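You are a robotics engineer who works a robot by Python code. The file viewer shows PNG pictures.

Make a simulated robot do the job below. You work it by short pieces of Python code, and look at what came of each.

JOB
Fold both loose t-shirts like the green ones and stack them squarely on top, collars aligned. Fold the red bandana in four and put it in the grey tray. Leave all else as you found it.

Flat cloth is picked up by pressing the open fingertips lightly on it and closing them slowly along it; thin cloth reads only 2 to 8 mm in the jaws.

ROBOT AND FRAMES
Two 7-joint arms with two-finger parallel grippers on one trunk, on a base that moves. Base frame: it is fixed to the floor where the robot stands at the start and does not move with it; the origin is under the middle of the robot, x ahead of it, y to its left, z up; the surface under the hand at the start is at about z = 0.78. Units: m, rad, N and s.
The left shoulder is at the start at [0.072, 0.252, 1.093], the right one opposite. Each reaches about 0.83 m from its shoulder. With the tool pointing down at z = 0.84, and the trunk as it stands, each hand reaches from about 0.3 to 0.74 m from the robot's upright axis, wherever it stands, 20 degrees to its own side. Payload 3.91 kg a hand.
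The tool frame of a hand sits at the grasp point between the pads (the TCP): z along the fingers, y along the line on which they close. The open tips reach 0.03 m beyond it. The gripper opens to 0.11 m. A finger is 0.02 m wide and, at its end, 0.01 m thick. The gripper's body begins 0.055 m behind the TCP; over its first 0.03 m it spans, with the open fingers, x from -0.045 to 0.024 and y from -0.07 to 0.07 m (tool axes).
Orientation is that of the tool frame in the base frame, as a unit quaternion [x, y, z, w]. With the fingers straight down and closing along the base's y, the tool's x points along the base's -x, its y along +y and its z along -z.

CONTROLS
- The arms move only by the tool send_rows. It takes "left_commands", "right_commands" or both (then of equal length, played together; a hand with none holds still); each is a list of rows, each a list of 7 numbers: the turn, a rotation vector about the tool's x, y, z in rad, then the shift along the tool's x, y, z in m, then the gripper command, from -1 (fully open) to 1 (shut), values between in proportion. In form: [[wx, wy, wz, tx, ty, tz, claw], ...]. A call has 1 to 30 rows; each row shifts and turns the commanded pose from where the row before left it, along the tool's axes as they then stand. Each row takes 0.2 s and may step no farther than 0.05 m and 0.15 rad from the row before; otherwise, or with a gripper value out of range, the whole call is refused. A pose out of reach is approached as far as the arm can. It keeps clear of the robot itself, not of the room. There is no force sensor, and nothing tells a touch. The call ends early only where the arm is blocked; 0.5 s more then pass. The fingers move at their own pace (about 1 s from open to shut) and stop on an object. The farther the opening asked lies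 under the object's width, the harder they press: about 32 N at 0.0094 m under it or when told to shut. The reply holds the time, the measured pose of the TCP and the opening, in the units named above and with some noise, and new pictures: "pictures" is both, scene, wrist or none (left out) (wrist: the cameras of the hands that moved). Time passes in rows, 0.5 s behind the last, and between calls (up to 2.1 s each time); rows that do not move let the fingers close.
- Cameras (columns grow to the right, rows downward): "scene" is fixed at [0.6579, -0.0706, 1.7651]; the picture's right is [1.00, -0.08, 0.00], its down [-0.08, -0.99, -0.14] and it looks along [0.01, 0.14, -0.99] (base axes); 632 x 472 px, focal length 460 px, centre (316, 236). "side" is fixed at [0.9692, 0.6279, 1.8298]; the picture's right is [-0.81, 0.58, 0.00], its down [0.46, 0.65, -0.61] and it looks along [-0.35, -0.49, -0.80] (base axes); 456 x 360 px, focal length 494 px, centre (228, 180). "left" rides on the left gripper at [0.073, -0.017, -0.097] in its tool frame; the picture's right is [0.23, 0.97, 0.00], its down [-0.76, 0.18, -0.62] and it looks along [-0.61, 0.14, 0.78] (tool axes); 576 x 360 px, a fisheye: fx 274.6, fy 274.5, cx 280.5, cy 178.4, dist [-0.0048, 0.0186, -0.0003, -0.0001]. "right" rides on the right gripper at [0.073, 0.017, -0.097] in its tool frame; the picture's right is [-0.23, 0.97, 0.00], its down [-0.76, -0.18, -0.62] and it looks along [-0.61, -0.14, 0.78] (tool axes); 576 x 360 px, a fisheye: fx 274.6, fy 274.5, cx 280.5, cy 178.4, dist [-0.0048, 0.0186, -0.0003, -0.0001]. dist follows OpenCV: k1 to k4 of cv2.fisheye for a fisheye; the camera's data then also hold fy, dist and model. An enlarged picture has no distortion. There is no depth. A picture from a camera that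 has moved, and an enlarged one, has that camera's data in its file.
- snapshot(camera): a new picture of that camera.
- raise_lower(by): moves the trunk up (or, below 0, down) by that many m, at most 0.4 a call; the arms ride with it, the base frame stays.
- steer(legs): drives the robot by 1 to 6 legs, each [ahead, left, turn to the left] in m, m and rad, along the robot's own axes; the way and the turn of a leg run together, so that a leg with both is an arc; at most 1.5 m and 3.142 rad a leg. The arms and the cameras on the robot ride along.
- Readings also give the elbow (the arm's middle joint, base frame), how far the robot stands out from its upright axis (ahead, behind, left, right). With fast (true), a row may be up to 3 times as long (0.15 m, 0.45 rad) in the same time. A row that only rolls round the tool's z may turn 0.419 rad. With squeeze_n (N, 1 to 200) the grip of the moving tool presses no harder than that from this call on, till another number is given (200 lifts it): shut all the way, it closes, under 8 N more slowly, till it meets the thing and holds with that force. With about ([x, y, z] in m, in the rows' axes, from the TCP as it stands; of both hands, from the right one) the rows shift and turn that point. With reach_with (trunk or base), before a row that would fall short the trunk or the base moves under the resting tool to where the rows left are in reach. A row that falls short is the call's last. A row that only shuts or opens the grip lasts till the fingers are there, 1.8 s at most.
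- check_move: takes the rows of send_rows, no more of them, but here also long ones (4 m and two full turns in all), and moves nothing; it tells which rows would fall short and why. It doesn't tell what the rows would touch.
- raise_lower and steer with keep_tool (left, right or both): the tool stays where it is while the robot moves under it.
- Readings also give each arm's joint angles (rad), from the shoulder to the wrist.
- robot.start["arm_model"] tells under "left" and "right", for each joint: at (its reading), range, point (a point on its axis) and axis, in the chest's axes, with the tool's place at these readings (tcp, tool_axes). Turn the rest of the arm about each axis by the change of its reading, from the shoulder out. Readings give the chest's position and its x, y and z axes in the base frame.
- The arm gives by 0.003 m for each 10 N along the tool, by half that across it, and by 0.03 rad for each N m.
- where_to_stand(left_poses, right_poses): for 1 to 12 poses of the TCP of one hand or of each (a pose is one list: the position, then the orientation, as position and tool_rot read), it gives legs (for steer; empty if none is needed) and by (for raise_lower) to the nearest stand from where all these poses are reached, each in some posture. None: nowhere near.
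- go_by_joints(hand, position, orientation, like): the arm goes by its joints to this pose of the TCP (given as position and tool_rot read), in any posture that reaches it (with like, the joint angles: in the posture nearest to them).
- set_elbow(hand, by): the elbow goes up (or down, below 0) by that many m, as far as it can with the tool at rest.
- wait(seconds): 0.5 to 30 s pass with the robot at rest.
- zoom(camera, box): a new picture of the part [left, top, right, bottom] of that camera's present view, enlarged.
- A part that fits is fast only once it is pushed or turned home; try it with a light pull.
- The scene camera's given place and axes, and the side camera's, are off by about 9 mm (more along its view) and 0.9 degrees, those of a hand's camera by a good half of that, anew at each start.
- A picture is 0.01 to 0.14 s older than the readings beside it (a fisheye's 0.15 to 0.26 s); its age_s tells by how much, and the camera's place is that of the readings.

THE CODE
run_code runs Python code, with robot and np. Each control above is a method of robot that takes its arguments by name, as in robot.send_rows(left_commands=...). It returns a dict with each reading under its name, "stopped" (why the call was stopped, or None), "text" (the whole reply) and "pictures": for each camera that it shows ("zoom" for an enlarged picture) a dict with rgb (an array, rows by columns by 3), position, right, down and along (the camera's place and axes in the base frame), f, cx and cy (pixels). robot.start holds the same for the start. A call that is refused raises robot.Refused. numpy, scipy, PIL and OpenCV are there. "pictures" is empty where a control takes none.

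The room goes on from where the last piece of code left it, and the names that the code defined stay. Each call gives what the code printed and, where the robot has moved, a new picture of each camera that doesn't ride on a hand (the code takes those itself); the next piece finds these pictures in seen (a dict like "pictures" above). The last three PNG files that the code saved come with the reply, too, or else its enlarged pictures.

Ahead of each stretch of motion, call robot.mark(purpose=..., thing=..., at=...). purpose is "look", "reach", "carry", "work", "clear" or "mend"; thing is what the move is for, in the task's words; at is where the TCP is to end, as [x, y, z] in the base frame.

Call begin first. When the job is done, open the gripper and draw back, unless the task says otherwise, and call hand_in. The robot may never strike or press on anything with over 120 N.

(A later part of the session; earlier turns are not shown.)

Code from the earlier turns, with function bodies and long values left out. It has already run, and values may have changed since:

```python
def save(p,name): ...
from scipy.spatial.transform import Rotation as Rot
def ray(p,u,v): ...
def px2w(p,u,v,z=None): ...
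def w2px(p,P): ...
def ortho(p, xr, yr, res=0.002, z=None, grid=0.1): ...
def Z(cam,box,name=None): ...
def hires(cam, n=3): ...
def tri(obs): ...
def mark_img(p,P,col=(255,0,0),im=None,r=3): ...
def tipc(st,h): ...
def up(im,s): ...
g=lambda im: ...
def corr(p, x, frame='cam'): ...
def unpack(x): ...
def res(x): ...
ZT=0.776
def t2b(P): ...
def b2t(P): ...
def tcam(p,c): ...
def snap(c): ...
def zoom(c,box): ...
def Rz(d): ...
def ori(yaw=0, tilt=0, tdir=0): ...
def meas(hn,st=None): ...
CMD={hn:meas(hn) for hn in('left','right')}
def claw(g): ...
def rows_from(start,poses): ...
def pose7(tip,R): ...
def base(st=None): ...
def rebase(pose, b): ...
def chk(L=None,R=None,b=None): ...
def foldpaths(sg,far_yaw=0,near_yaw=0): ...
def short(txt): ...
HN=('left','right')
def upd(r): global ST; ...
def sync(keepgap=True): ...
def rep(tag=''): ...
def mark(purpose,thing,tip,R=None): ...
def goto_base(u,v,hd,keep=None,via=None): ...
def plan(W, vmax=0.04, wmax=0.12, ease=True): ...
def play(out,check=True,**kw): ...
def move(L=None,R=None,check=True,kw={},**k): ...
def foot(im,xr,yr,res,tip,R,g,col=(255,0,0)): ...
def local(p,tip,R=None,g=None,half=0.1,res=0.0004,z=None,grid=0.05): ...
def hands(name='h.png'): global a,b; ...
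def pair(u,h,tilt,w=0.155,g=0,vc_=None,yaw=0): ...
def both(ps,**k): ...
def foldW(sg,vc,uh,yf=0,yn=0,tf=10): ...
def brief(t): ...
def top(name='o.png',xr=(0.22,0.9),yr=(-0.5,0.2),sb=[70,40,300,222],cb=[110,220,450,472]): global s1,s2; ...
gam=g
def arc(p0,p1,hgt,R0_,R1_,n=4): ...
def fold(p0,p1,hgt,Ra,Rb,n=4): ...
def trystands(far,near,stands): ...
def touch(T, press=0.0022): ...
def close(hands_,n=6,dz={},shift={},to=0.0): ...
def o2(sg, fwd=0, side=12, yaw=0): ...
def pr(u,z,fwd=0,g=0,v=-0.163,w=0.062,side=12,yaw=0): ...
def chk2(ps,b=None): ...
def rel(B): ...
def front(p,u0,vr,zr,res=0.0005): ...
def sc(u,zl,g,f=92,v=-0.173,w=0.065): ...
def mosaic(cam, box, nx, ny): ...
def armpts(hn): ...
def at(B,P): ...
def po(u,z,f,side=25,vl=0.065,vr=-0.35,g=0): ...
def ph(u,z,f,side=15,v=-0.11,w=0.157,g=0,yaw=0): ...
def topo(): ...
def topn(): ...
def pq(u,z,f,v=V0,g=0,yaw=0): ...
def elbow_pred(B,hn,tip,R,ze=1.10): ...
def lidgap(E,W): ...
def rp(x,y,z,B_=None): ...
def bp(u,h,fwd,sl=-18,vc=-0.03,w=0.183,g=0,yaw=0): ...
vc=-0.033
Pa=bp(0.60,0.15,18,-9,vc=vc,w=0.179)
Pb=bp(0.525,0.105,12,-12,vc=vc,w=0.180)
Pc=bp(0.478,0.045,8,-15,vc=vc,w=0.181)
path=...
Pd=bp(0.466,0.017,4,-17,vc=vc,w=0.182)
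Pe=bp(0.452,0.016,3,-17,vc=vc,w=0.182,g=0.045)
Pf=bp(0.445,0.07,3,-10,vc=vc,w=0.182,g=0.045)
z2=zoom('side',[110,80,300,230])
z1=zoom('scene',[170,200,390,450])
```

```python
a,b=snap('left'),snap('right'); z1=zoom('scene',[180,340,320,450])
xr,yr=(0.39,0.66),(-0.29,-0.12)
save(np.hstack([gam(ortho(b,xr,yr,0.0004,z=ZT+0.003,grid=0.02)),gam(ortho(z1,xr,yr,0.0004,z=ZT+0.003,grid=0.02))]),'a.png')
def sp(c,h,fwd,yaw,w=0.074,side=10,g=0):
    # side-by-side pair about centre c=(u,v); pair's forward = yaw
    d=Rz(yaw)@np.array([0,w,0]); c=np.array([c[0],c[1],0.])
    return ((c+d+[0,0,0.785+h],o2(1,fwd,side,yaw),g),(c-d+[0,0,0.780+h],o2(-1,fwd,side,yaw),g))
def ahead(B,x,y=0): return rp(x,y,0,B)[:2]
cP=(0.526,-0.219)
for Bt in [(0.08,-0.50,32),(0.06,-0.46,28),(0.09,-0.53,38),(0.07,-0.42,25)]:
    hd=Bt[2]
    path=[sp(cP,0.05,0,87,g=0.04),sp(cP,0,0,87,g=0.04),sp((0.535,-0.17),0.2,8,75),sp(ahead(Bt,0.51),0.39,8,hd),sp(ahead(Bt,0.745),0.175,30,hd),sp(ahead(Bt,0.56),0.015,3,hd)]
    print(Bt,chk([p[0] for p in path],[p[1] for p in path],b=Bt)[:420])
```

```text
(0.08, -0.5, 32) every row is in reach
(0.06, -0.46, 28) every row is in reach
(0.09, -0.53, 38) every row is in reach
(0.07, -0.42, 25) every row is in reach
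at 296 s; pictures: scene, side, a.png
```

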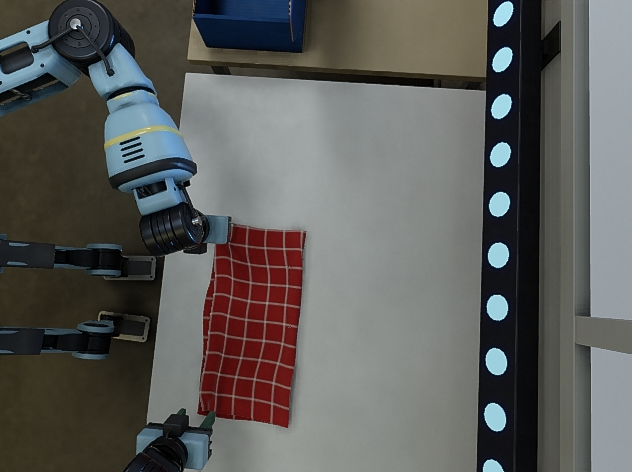

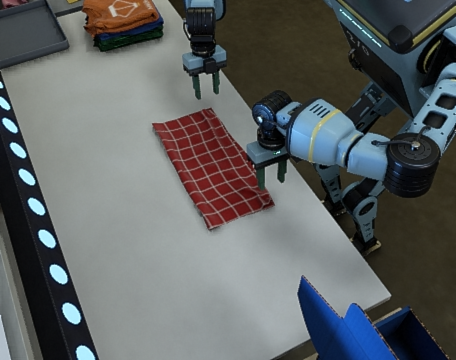

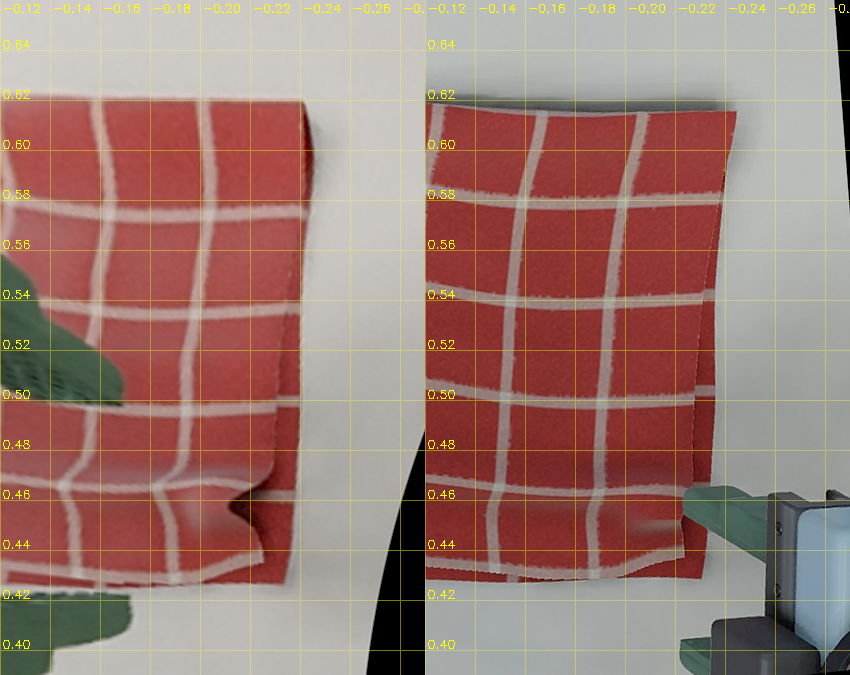

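```python
G=0.037; yw=87
qL=np.array([0.452,-0.2145,0.781]); qR=np.array([0.598,-0.2225,0.7768]); QL=o2(1,0,10,yw); QR=o2(-1,0,10,yw)
mark('reach','red bandana',qL,QL)
r=goto_base(0.065,-0.44,26); print(r['stopped'])
print(move([(qL+[0,0,0.04],QL,G)],[(qR+[0,0,0.04],QR,G)])); rep()
hands('h.png')
save(np.hstack([local(a,qL,QL,G,half=0.06,res=0.00025,z=ZT+0.002),local(b,qR,QR,G,half=0.06,res=0.00025,z=ZT+0.002)]),'a.png')
```

```text
None
True
 t=303.5 base=[ 0.065 -0.44  25.868]
  left tip [ 0.4517 -0.2147  0.8215] err(mm) [-0.3 -0.2  0.5] rot 0.2 gap 0.0375
  right tip [ 0.5973 -0.2229  0.8172] err(mm) [-0.7 -0.4  0.4] rot 0.3 gap 0.0374
at 303 s; pictures: scene, side, h.png, a.png
```

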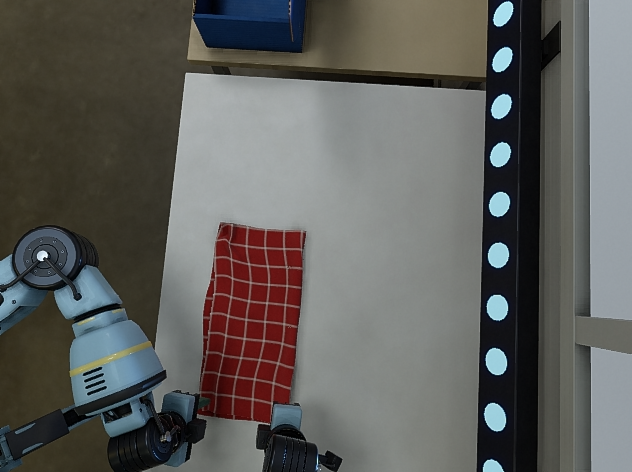

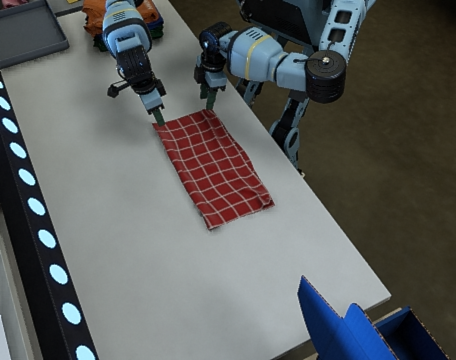

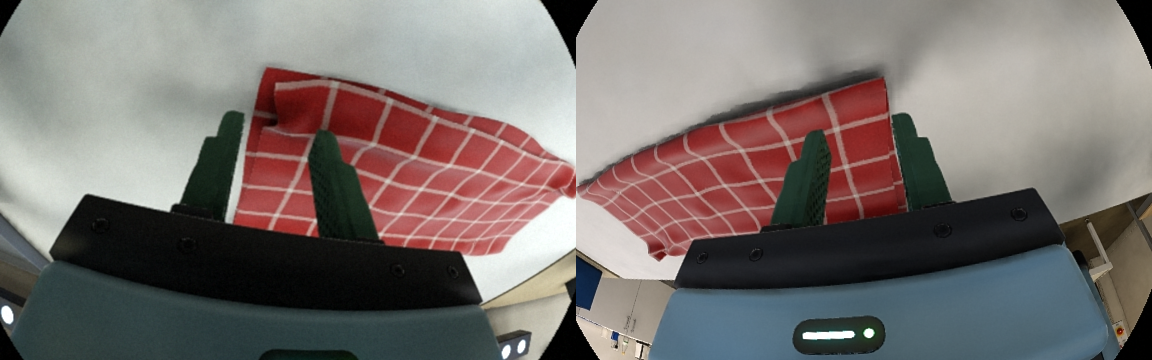

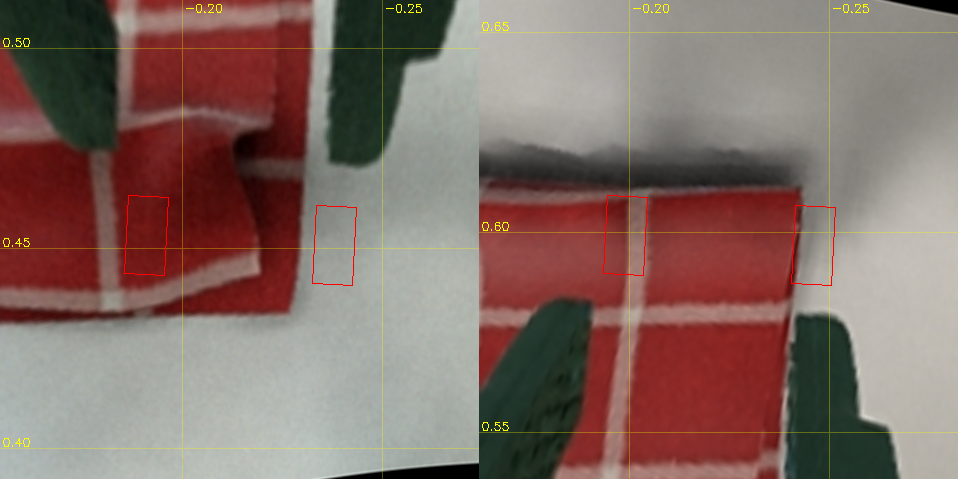

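```python
qL2=qL+[0.002,0.006,0]; qR2=qR+[-0.001,0.001,0]
mark('reach','red bandana',qL2,QL)
dz=touch({'left':(qL2,QL,G),'right':(qR2,QR,G)}); print(dz)
s_=Rz(yw)@np.array([0.012,0,0])
close(HN,dz=dz,shift={'left':s_,'right':s_})
rep()
za=zoom('left',[170,40,400,230]); zb=zoom('right',[180,40,410,230])
save(np.hstack([gam(za['rgb']),gam(zb['rgb'])]),'c.png')
```

```text
touch z {'left': np.float64(0.7852), 'right': np.float64(0.7801)} {'left': np.float64(0.004179068381486739), 'right': np.float64(0.003259031214122521)}
{'left': np.float64(0.001579068381486739), 'right': np.float64(0.0006590312141225207)}
 t=306.1 base=[ 0.064 -0.44  25.868]
  left tip [ 0.4544 -0.198   0.7852] err(mm) [-0.2 -1.5  2.6] rot 0.2 gap 0.0019
  right tip [ 0.598  -0.2103  0.78  ] err(mm) [ 0.4 -0.8  2.6] rot 0.5 gap 0.0000
at 306 s; pictures: scene, side, c.png
```

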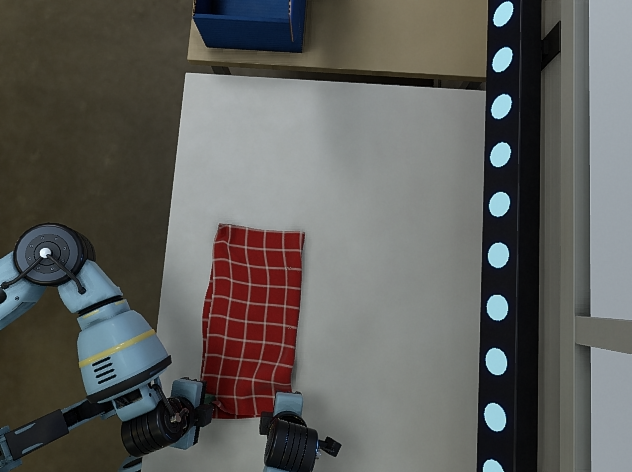

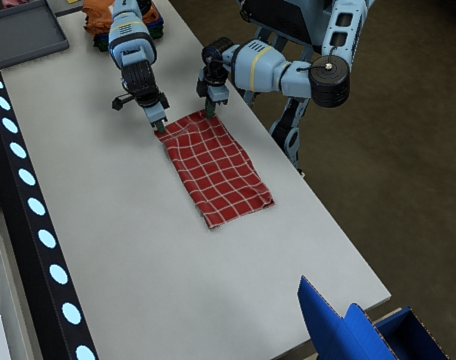

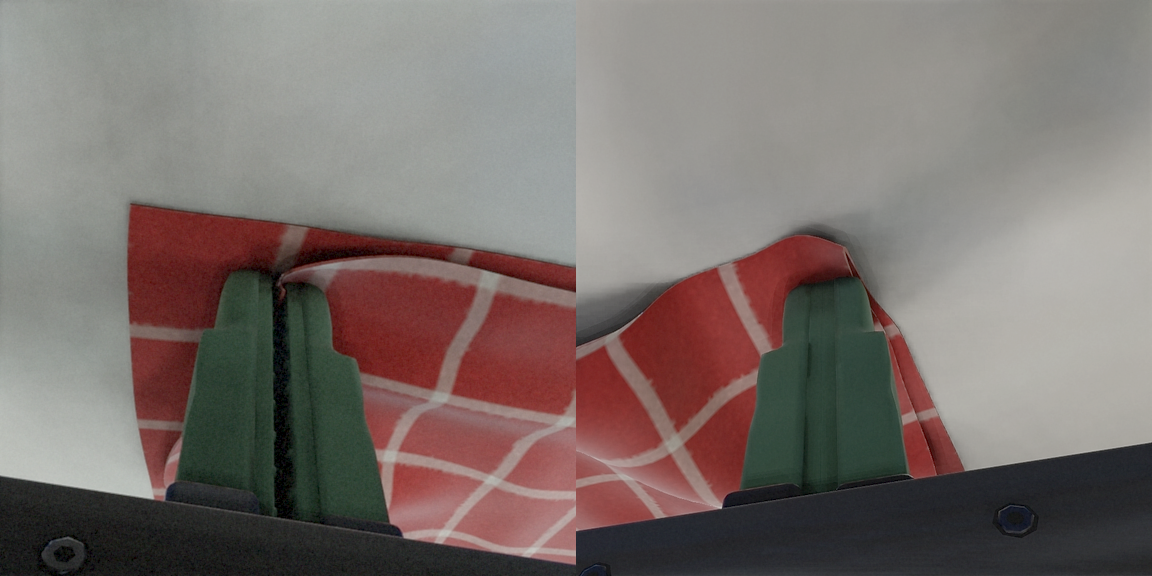

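```python
G=0.042
QL=o2(1,0,0,yw); QR=o2(-1,0,0,yw)
l0,r0=CMD['left'][0].copy(),CMD['right'][0].copy()
Lw=[(np.array([l0[0],l0[1]-0.002,0.793]),o2(1,0,8,yw),0.006),(np.array([l0[0],-0.210,0.796]),o2(1,0,5,yw),G),(np.array([0.456,-0.206,0.818]),QL,G)]
Rw=[(np.array([r0[0],r0[1],0.790]),o2(-1,0,8,yw),0.006),(np.array([r0[0],-0.208,0.799]),o2(-1,0,5,yw),G),(np.array([0.592,-0.202,0.813]),QR,G)]
print(chk(Lw,Rw)[:300])
mark('mend','red bandana',Lw[-1][0],QL)
print(move(Lw,Rw,vmax=0.012)); rep()
hands('h.png')
qL=np.array([0.456,-0.206,0.78]); qR=np.array([0.592,-0.202,0.776])
save(np.hstack([local(a,qL,QL,G,half=0.06,res=0.00025,z=ZT+0.002),local(b,qR,QR,G,half=0.06,res=0.00025,z=ZT+0.002)]),'a.png')
za=zoom('left',[170,20,400,210]); zb=zoom('right',[180,20,410,210])
save(np.hstack([gam(za['rgb']),gam(zb['rgb'])]),'c.png')
```

```text
every row is in reach
True
 t=307.8 base=[ 0.064 -0.44  25.868]
  left tip [ 0.4561 -0.2071  0.8185] err(mm) [ 0.1 -1.1  0.5] rot 0.2 gap 0.0421
  right tip [ 0.5929 -0.2023  0.8134] err(mm) [ 0.9 -0.3  0.4] rot 0.2 gap 0.0419
at 308 s; pictures: scene, side, h.png, a.png, c.png
```

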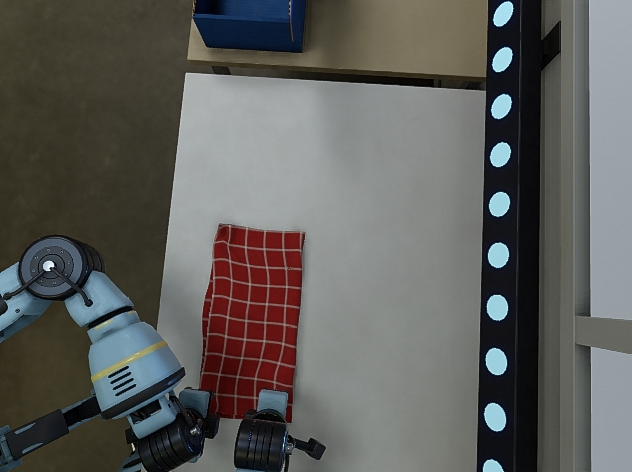

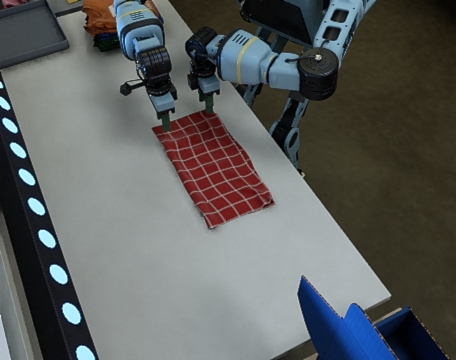

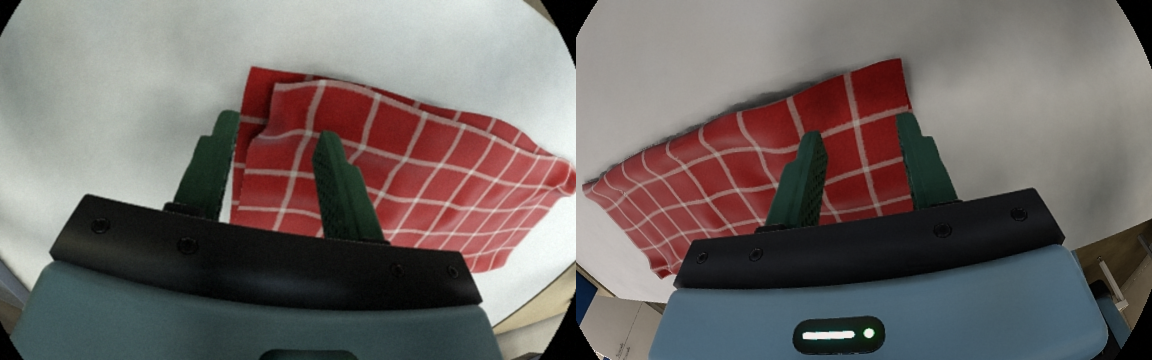

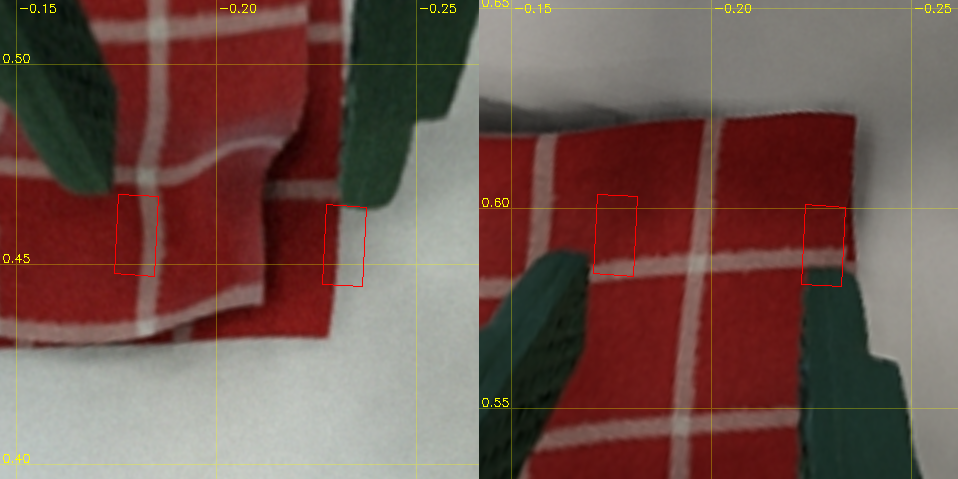

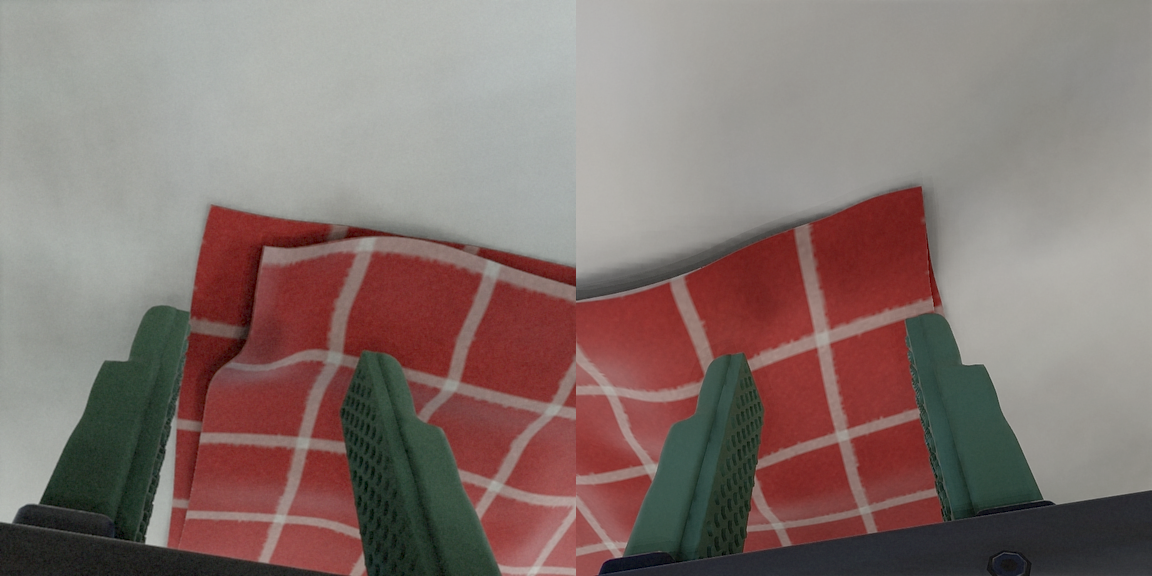

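```python
qL=np.array([0.454,-0.2015,0.780]); qR=np.array([0.595,-0.209,0.7755])
mark('mend','red bandana',qL,QL)
dz=touch({'left':(qL,QL,0.041),'right':(qR,QR,0.043)}); print(dz)
s_=Rz(yw)@np.array([0.009,0,0])
close(HN,n=10,dz=dz,shift={'left':s_,'right':s_*0.7})
rep()
za=zoom('left',[170,40,400,230]); zb=zoom('right',[180,40,410,230])
save(np.hstack([gam(za['rgb']),gam(zb['rgb'])]),'c.png')
```

```text
touch z {'left': np.float64(0.7836), 'right': np.float64(0.7785)} {'left': np.float64(0.0036009603409209445), 'right': np.float64(0.003000239944812688)}
{'left': np.float64(0.0010009603409209444), 'right': np.float64(0.00040023994481268803)}
 t=327.3 base=[ 0.064 -0.44  25.868]
  left tip [ 0.4548 -0.1935  0.7837] err(mm) [ 0.3 -1.   2.7] rot 0.4 gap 0.0022
  right tip [ 0.5964 -0.2041  0.7785] err(mm) [ 1.1 -1.4  2.6] rot 0.4 gap 0.0000
at 327 s; pictures: scene, side, c.png
```

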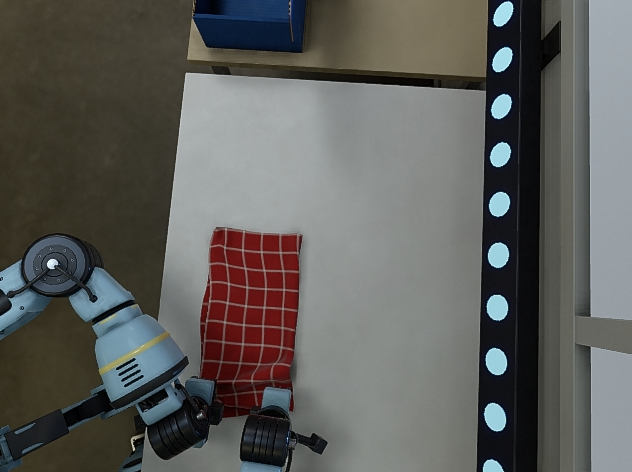

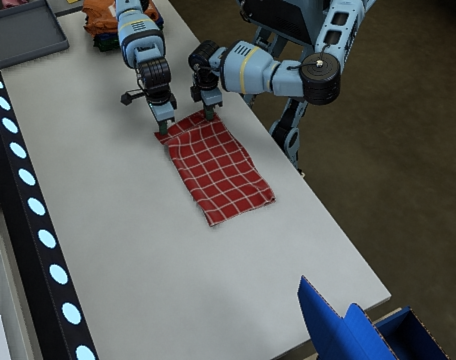

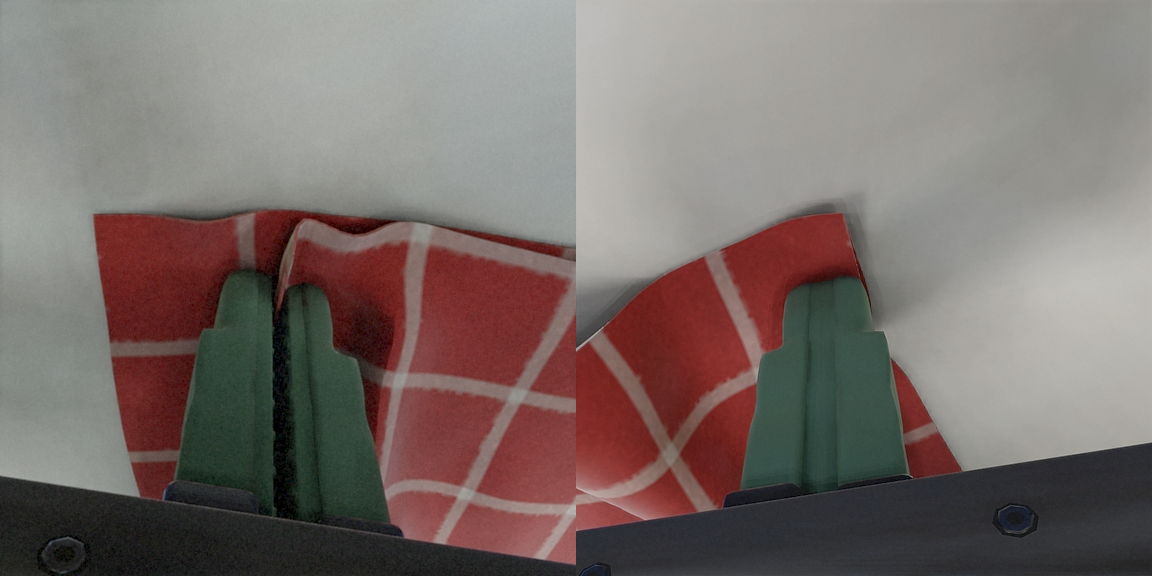

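```python
def rerr(hn):
    p,R,g=meas(hn); return np.degrees(Rot.from_matrix(R@CMD[hn][1].T).as_rotvec())
for i in range(2):
    upd(robot.wait(seconds=0.5))
    print({hn:(rerr(hn).round(2),((meas(hn)[0]-CMD[hn][0])*1000).round(1),meas(hn)[2]) for hn in HN})
z2=zoom('side',[140,90,240,169]); z1=zoom('scene',[180,340,320,445])
save(np.hstack([gam(up(z2['rgb'],2)[:720]),gam(up(z1['rgb'],720/472)[:720])]),'b.png')
za=zoom('left',[230,70,350,170]); zb=zoom('right',[220,70,340,170])
save(np.hstack([gam(za['rgb']),gam(zb['rgb'])]),'c.png')
```

```text
{'left': (array([ 0.33,  0.25, -0.03]), array([ 0.3, -1. ,  2.7]), 0.0022), 'right': (array([ 0.24, -0.22, -0.03]), array([ 1.1, -1.4,  2.6]), 0.0)}
{'left': (array([ 0.22,  0.24, -0.03]), array([ 0.3, -1. ,  2.7]), 0.0022), 'right': (array([ 0.24, -0.22, -0.03]), array([ 1.1, -1.4,  2.6]), 0.0)}
at 328 s; pictures: scene, side, b.png, c.png
```

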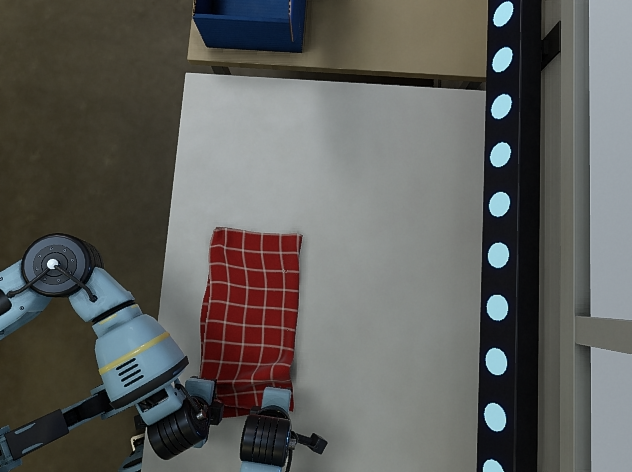

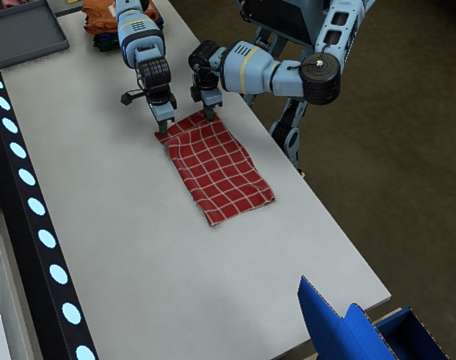

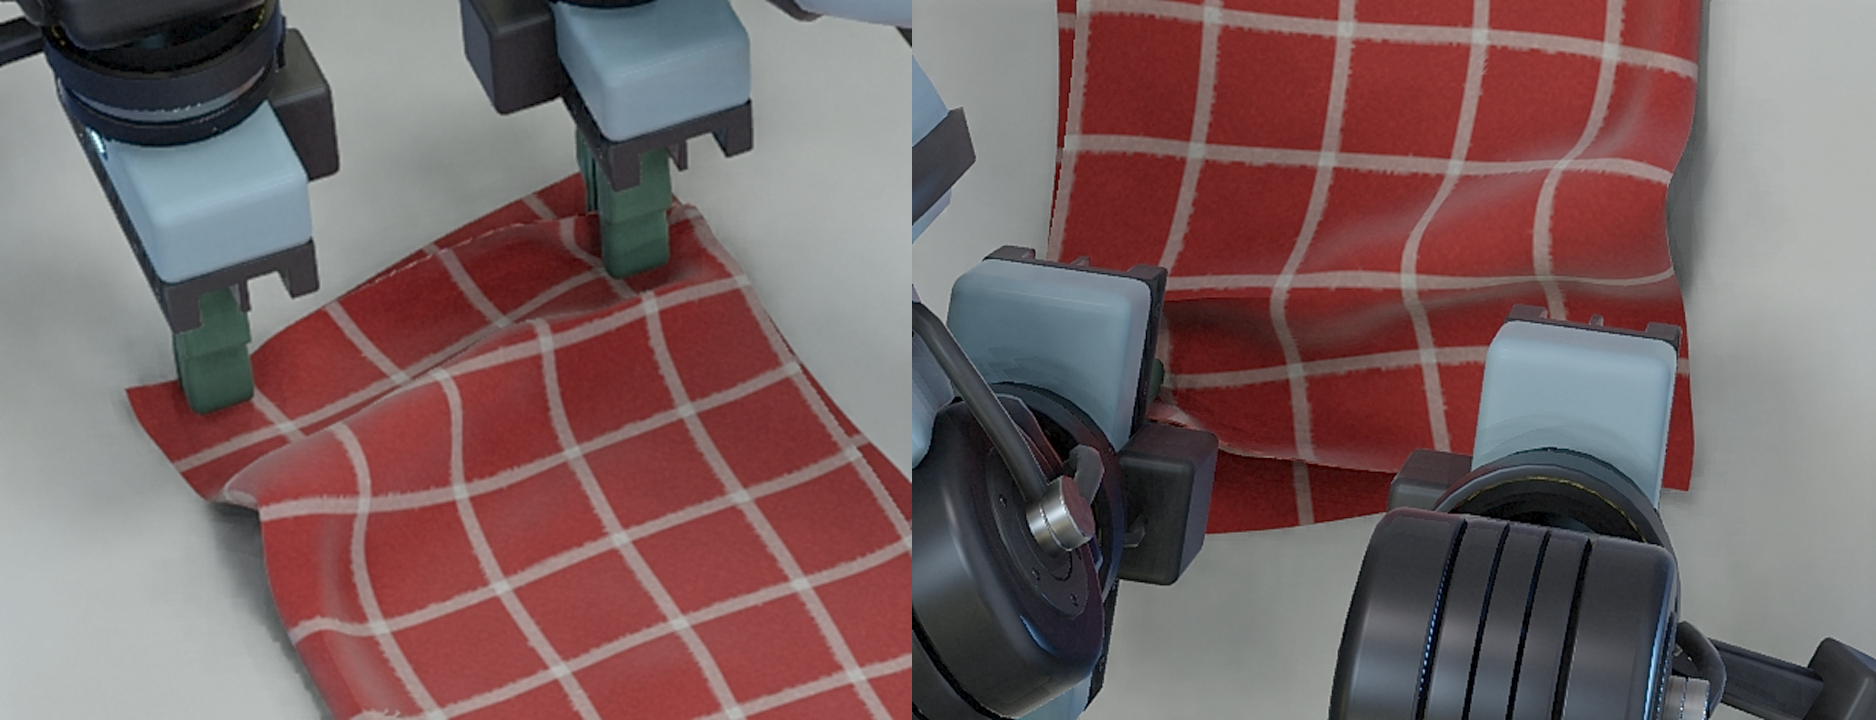

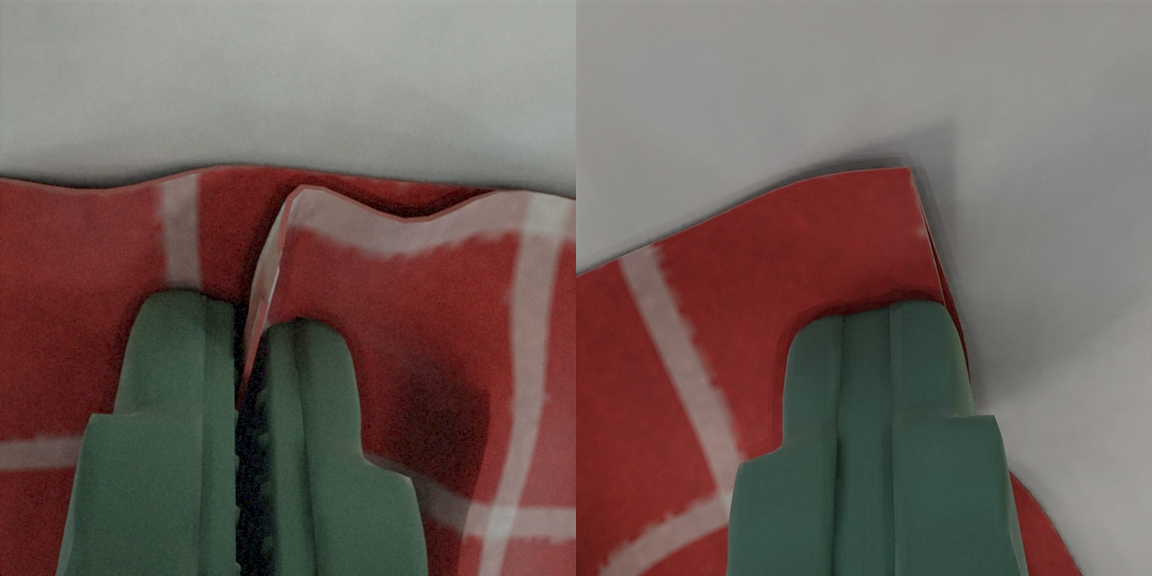

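```python
G=0.066
QL=o2(1,0.8,5,yw); QR=o2(-1,0,5,yw)
l0,r0=CMD['left'][0].copy(),CMD['right'][0].copy()
Lw=[(np.array([l0[0],l0[1]-0.003,0.792]),CMD['left'][1],0.0),(np.array([l0[0]-0.002,-0.217,0.791]),CMD['left'][1],0.0),(np.array([l0[0],-0.214,0.800]),QL,0.03),(np.array([0.457,-0.200,0.818]),QL,G)]
Rw=[(np.array([r0[0],r0[1],0.792]),CMD['right'][1],0.0),(np.array([r0[0],-0.204,0.802]),CMD['right'][1],0.015),(np.array([r0[0],-0.203,0.808]),QR,0.04),(np.array([0.588,-0.202,0.813]),QR,G)]
mark('mend','red bandana',Lw[-1][0],QL)
print(move(Lw,Rw,vmax=0.012)); rep()
print({hn:rerr(hn).round(2) for hn in HN})
hands('h.png')
qL=np.array([0.457,-0.200,0.78]); qR=np.array([0.588,-0.202,0.776])
save(np.hstack([local(a,qL,QL,G,half=0.06,res=0.00025,z=ZT+0.002),local(b,qR,QR,G,half=0.06,res=0.00025,z=ZT+0.002)]),'a.png')
za=zoom('left',[170,20,400,210]); zb=zoom('right',[180,20,410,210])
save(np.hstack([gam(za['rgb']),gam(zb['rgb'])]),'c.png')
```

```text
True
 t=330.3 base=[ 0.065 -0.44  25.868]
  left tip [ 0.4563 -0.2003  0.8176] err(mm) [-0.7 -0.3 -0.4] rot 0.4 gap 0.0664
  right tip [ 0.5882 -0.2021  0.8134] err(mm) [ 0.2 -0.1  0.4] rot 0.3 gap 0.0658
{'left': array([0.14, 0.36, 0.  ]), 'right': array([ 0.19, -0.15, -0.05])}
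at 330 s; pictures: scene, side, h.png, a.png, c.png
```

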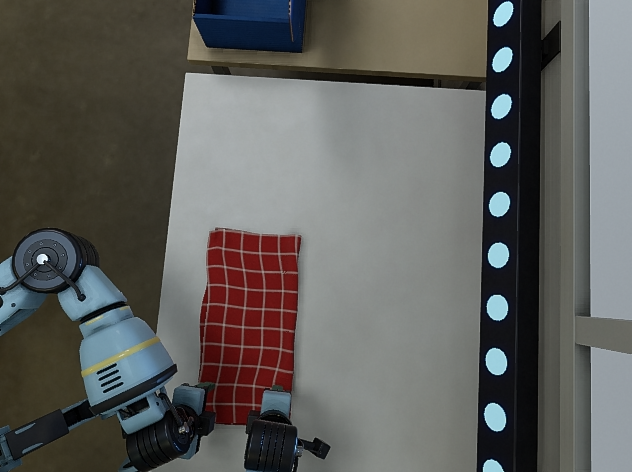

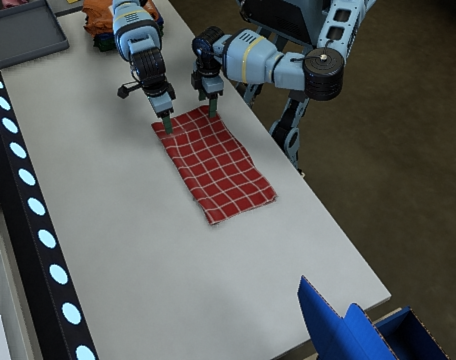

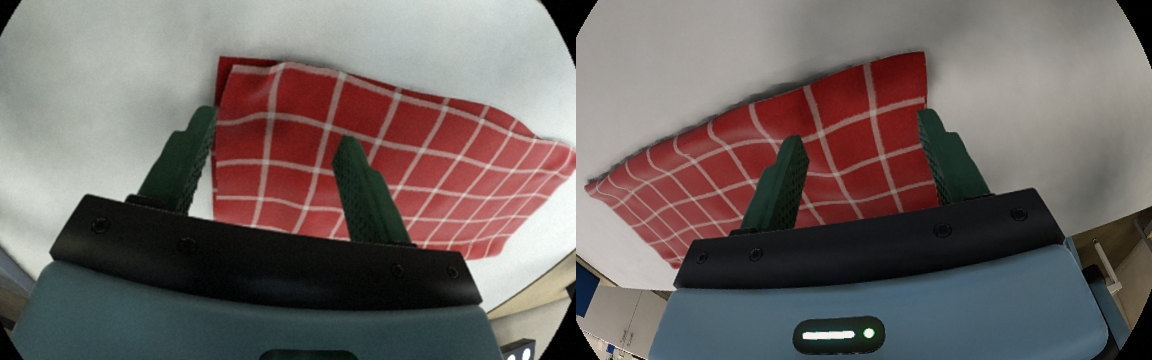

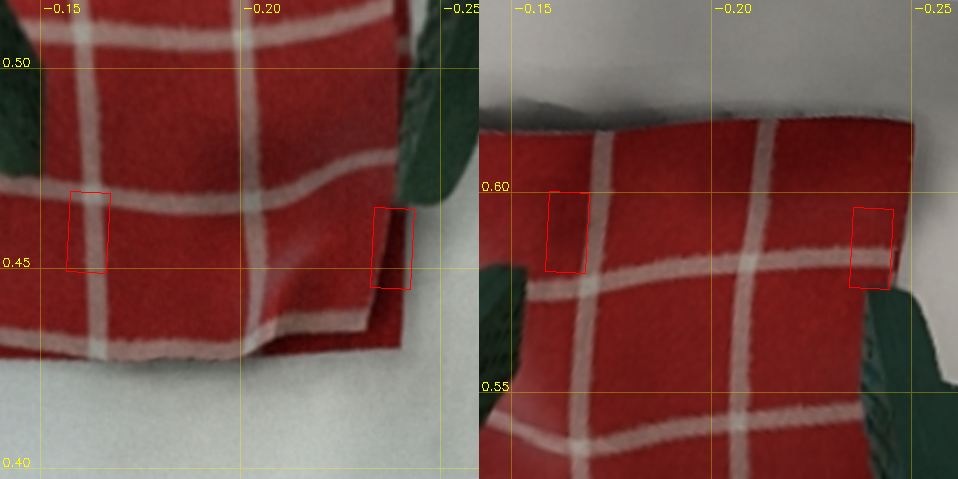

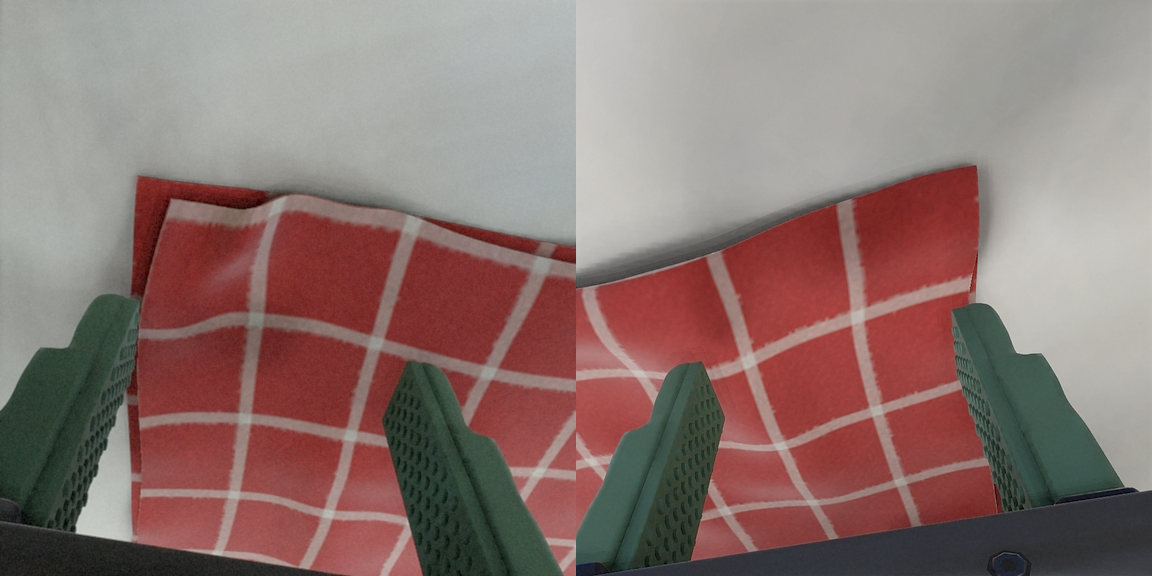

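```python
qL=np.array([0.458,-0.211,0.7785]); qR=np.array([0.592,-0.217,0.7735])
mark('mend','red bandana',qL,QL)
play(plan({'left':[(qL,QL,G)],'right':[(qR,QR,G)]},vmax=0.015))
rep(); print({hn:rerr(hn).round(2) for hn in HN})
s_=Rz(yw)@np.array([0.024,0,0])
close(HN,n=8,shift={'left':s_,'right':s_})
rep(); print({hn:rerr(hn).round(2) for hn in HN})
za=zoom('left',[170,40,400,230]); zb=zoom('right',[180,40,410,230])
save(np.hstack([gam(za['rgb']),gam(zb['rgb'])]),'c.png')
```

```text
t=331.4 base=[ 0.064 -0.44  25.868]
  left tip [ 0.4579 -0.211   0.784 ] err(mm) [-0.1 -0.   5.5] rot 0.2 gap 0.0662
  right tip [ 0.5919 -0.2163  0.779 ] err(mm) [-0.1  0.7  5.5] rot 0.3 gap 0.0656
{'left': array([-0.08,  0.12,  0.11]), 'right': array([-0.03, -0.28, -0.04])}
 t=333.9 base=[ 0.065 -0.44  25.868]
  left tip [ 0.46   -0.1896  0.7843] err(mm) [ 0.7 -2.6  5.8] rot 0.4 gap 0.0027
  right tip [ 0.5929 -0.194   0.7791] err(mm) [-0.4 -1.   5.6] rot 0.2 gap 0.0084
{'left': array([-0.41, -0.01, -0.14]), 'right': array([ 0.08, -0.16, -0.04])}
at 334 s; pictures: scene, side, c.png
```

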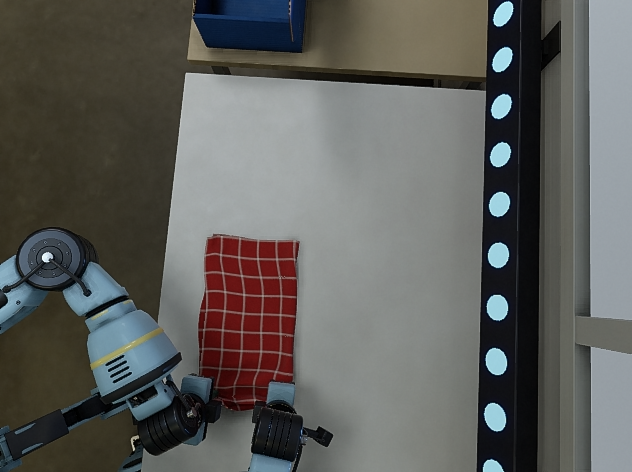

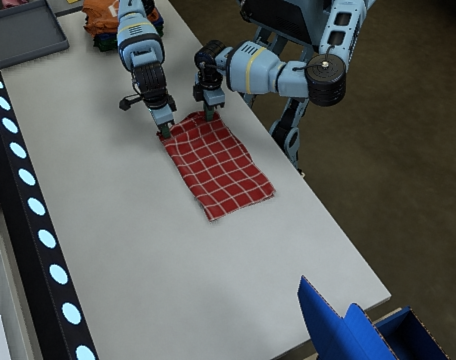

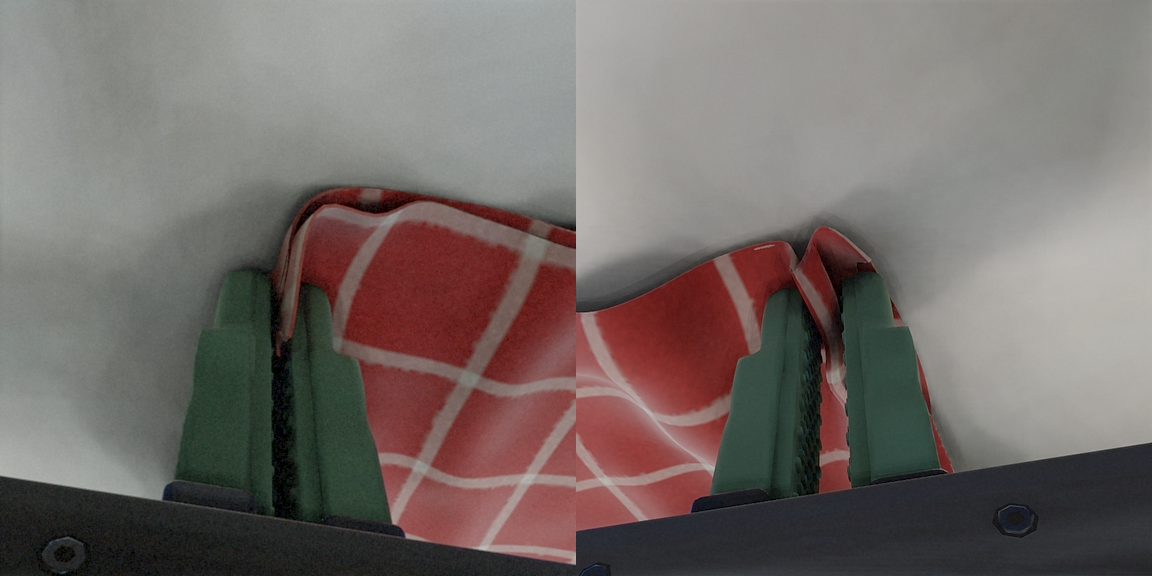

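```python
l0,r0=CMD['left'][0].copy(),CMD['right'][0].copy()
Lw=[(np.array([l0[0],-0.192,0.80]),o2(1,1,5,yw),0),(np.array([0.462,-0.185,0.925]),o2(1,4,8,82),0)]
Rw=[(np.array([r0[0],-0.192,0.792]),o2(-1,0,5,yw),0),(np.array([0.598,-0.192,0.888]),o2(-1,4,8,82),0)]
mark('work','red bandana',Lw[-1][0],Lw[-1][1])
print(move(Lw,Rw,vmax=0.025)); rep()
hands('h.png')
z2=zoom('side',[120,60,300,230]); save(gam(up(z2['rgb'],2)),'b.png')
```

```text
True
 t=335.7 base=[ 0.065 -0.44  25.868]
  left tip [ 0.4626 -0.1849  0.9255] err(mm) [0.6 0.1 0.5] rot 0.3 gap 0.0026
  right tip [ 0.5973 -0.1927  0.8891] err(mm) [-0.7 -0.7  1.1] rot 0.2 gap 0.0029
at 336 s; pictures: scene, side, h.png, b.png
```

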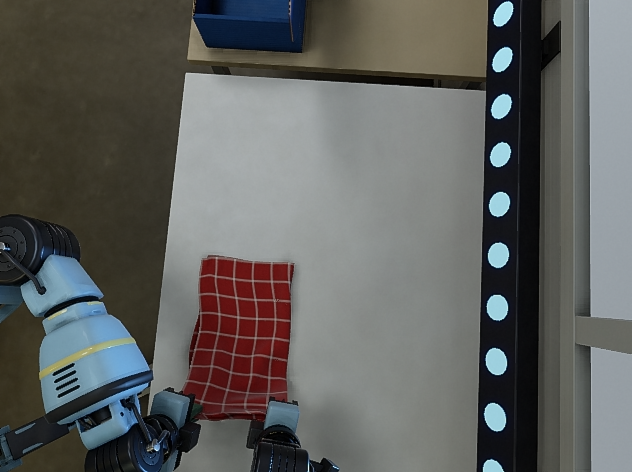

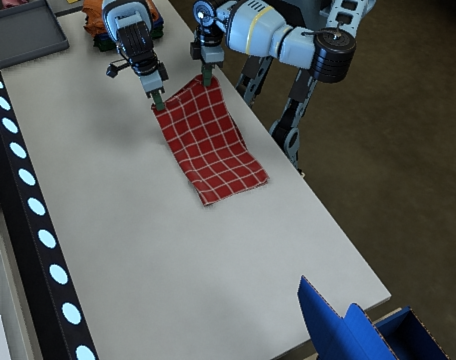

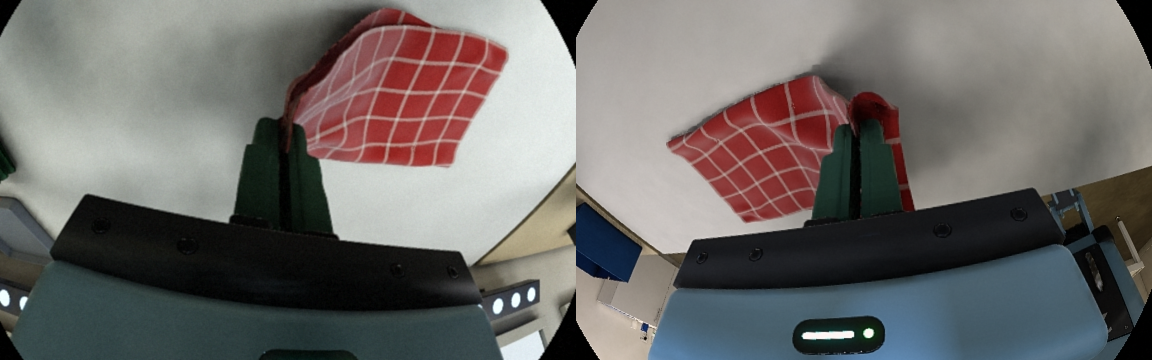

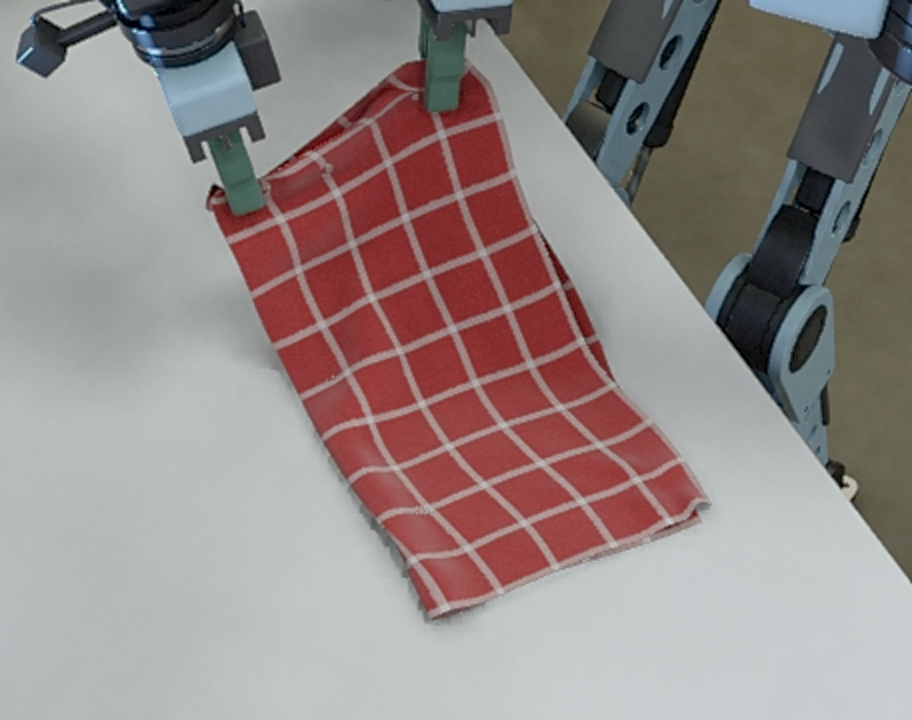

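```python
B=base(); hd=B[2]; Wd=0.0675
def sq(xl,hl,xr_,hr,fwd,side=9,g=0,y=0.0,w=None):
    w=Wd if w is None else w
    return ((rp(xl,y+w,0.7848+hl,B),o2(1,fwd,side,hd),g),(rp(xr_,y-w,0.7795+hr,B),o2(-1,fwd,side,hd),g))
cm=(rp(0.51,0.0,0,B)[:2]+np.array([0.53,-0.188]))/2+[0,0.015]
d=Rz(60)@np.array([0,Wd,0])
M=((np.r_[cm,0.785+0.30]+d,o2(1,6,9,60),0),(np.r_[cm,0.7795+0.262]-d,o2(-1,6,9,60),0))
for x0 in (0.48,0.495,0.51):
    H0=sq(x0,0.405,x0,0.367,8)
    path=[M,H0,sq(x0+0.045,0.372,x0+0.045,0.334,11),sq(x0+0.285,0.185,x0+0.285,0.147,34),sq(x0+0.20,0.13,x0+0.21,0.10,22),sq(x0+0.07,0.015,x0+0.108,0.015,3)]
    print(x0,chk([p[0] for p in path],[p[1] for p in path])[:350])
```

```text
0.48 every row is in reach
0.495 every row is in reach
0.51 every row is in reach
at 336 s; pictures: scene, side
```

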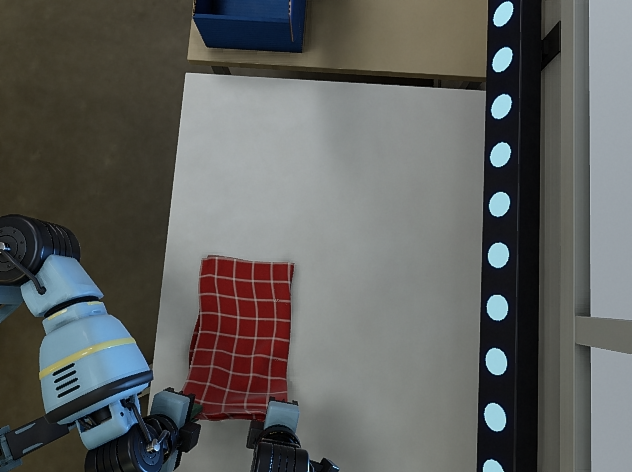

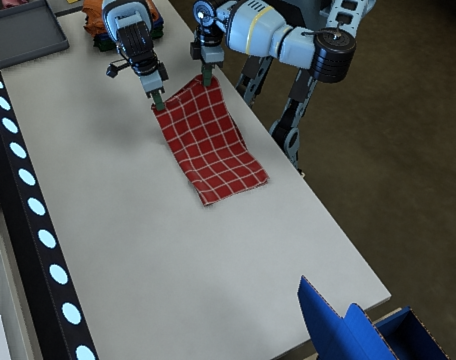

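```python
x0=0.48
d=Rz(66)@np.array([0,Wd,0]); cm=np.array([0.522,-0.185])
M=((np.r_[cm,0.785+0.33]+d,o2(1,6,9,66),0),(np.r_[cm,0.7795+0.292]-d,o2(-1,6,9,66),0))
H0=sq(x0,0.41,x0,0.372,8)
mark('work','red bandana',H0[0][0],H0[0][1])
print(both([M,H0],vmax=0.035)); rep()
hands('h.png')
z2=zoom('side',[110,0,320,166]); save(gam(up(z2['rgb'],2)),'b.png')
```

```text
True
 t=338.7 base=[ 0.065 -0.44  25.868]
  left tip [ 0.4681 -0.1706  1.1951] err(mm) [ 1.1 -0.8  0.3] rot 0.3 gap 0.0027
  right tip [ 0.5261 -0.2925  1.1512] err(mm) [ 0.2 -1.3 -0.3] rot 0.3 gap 0.0028
at 339 s; pictures: scene, side, h.png, b.png
```

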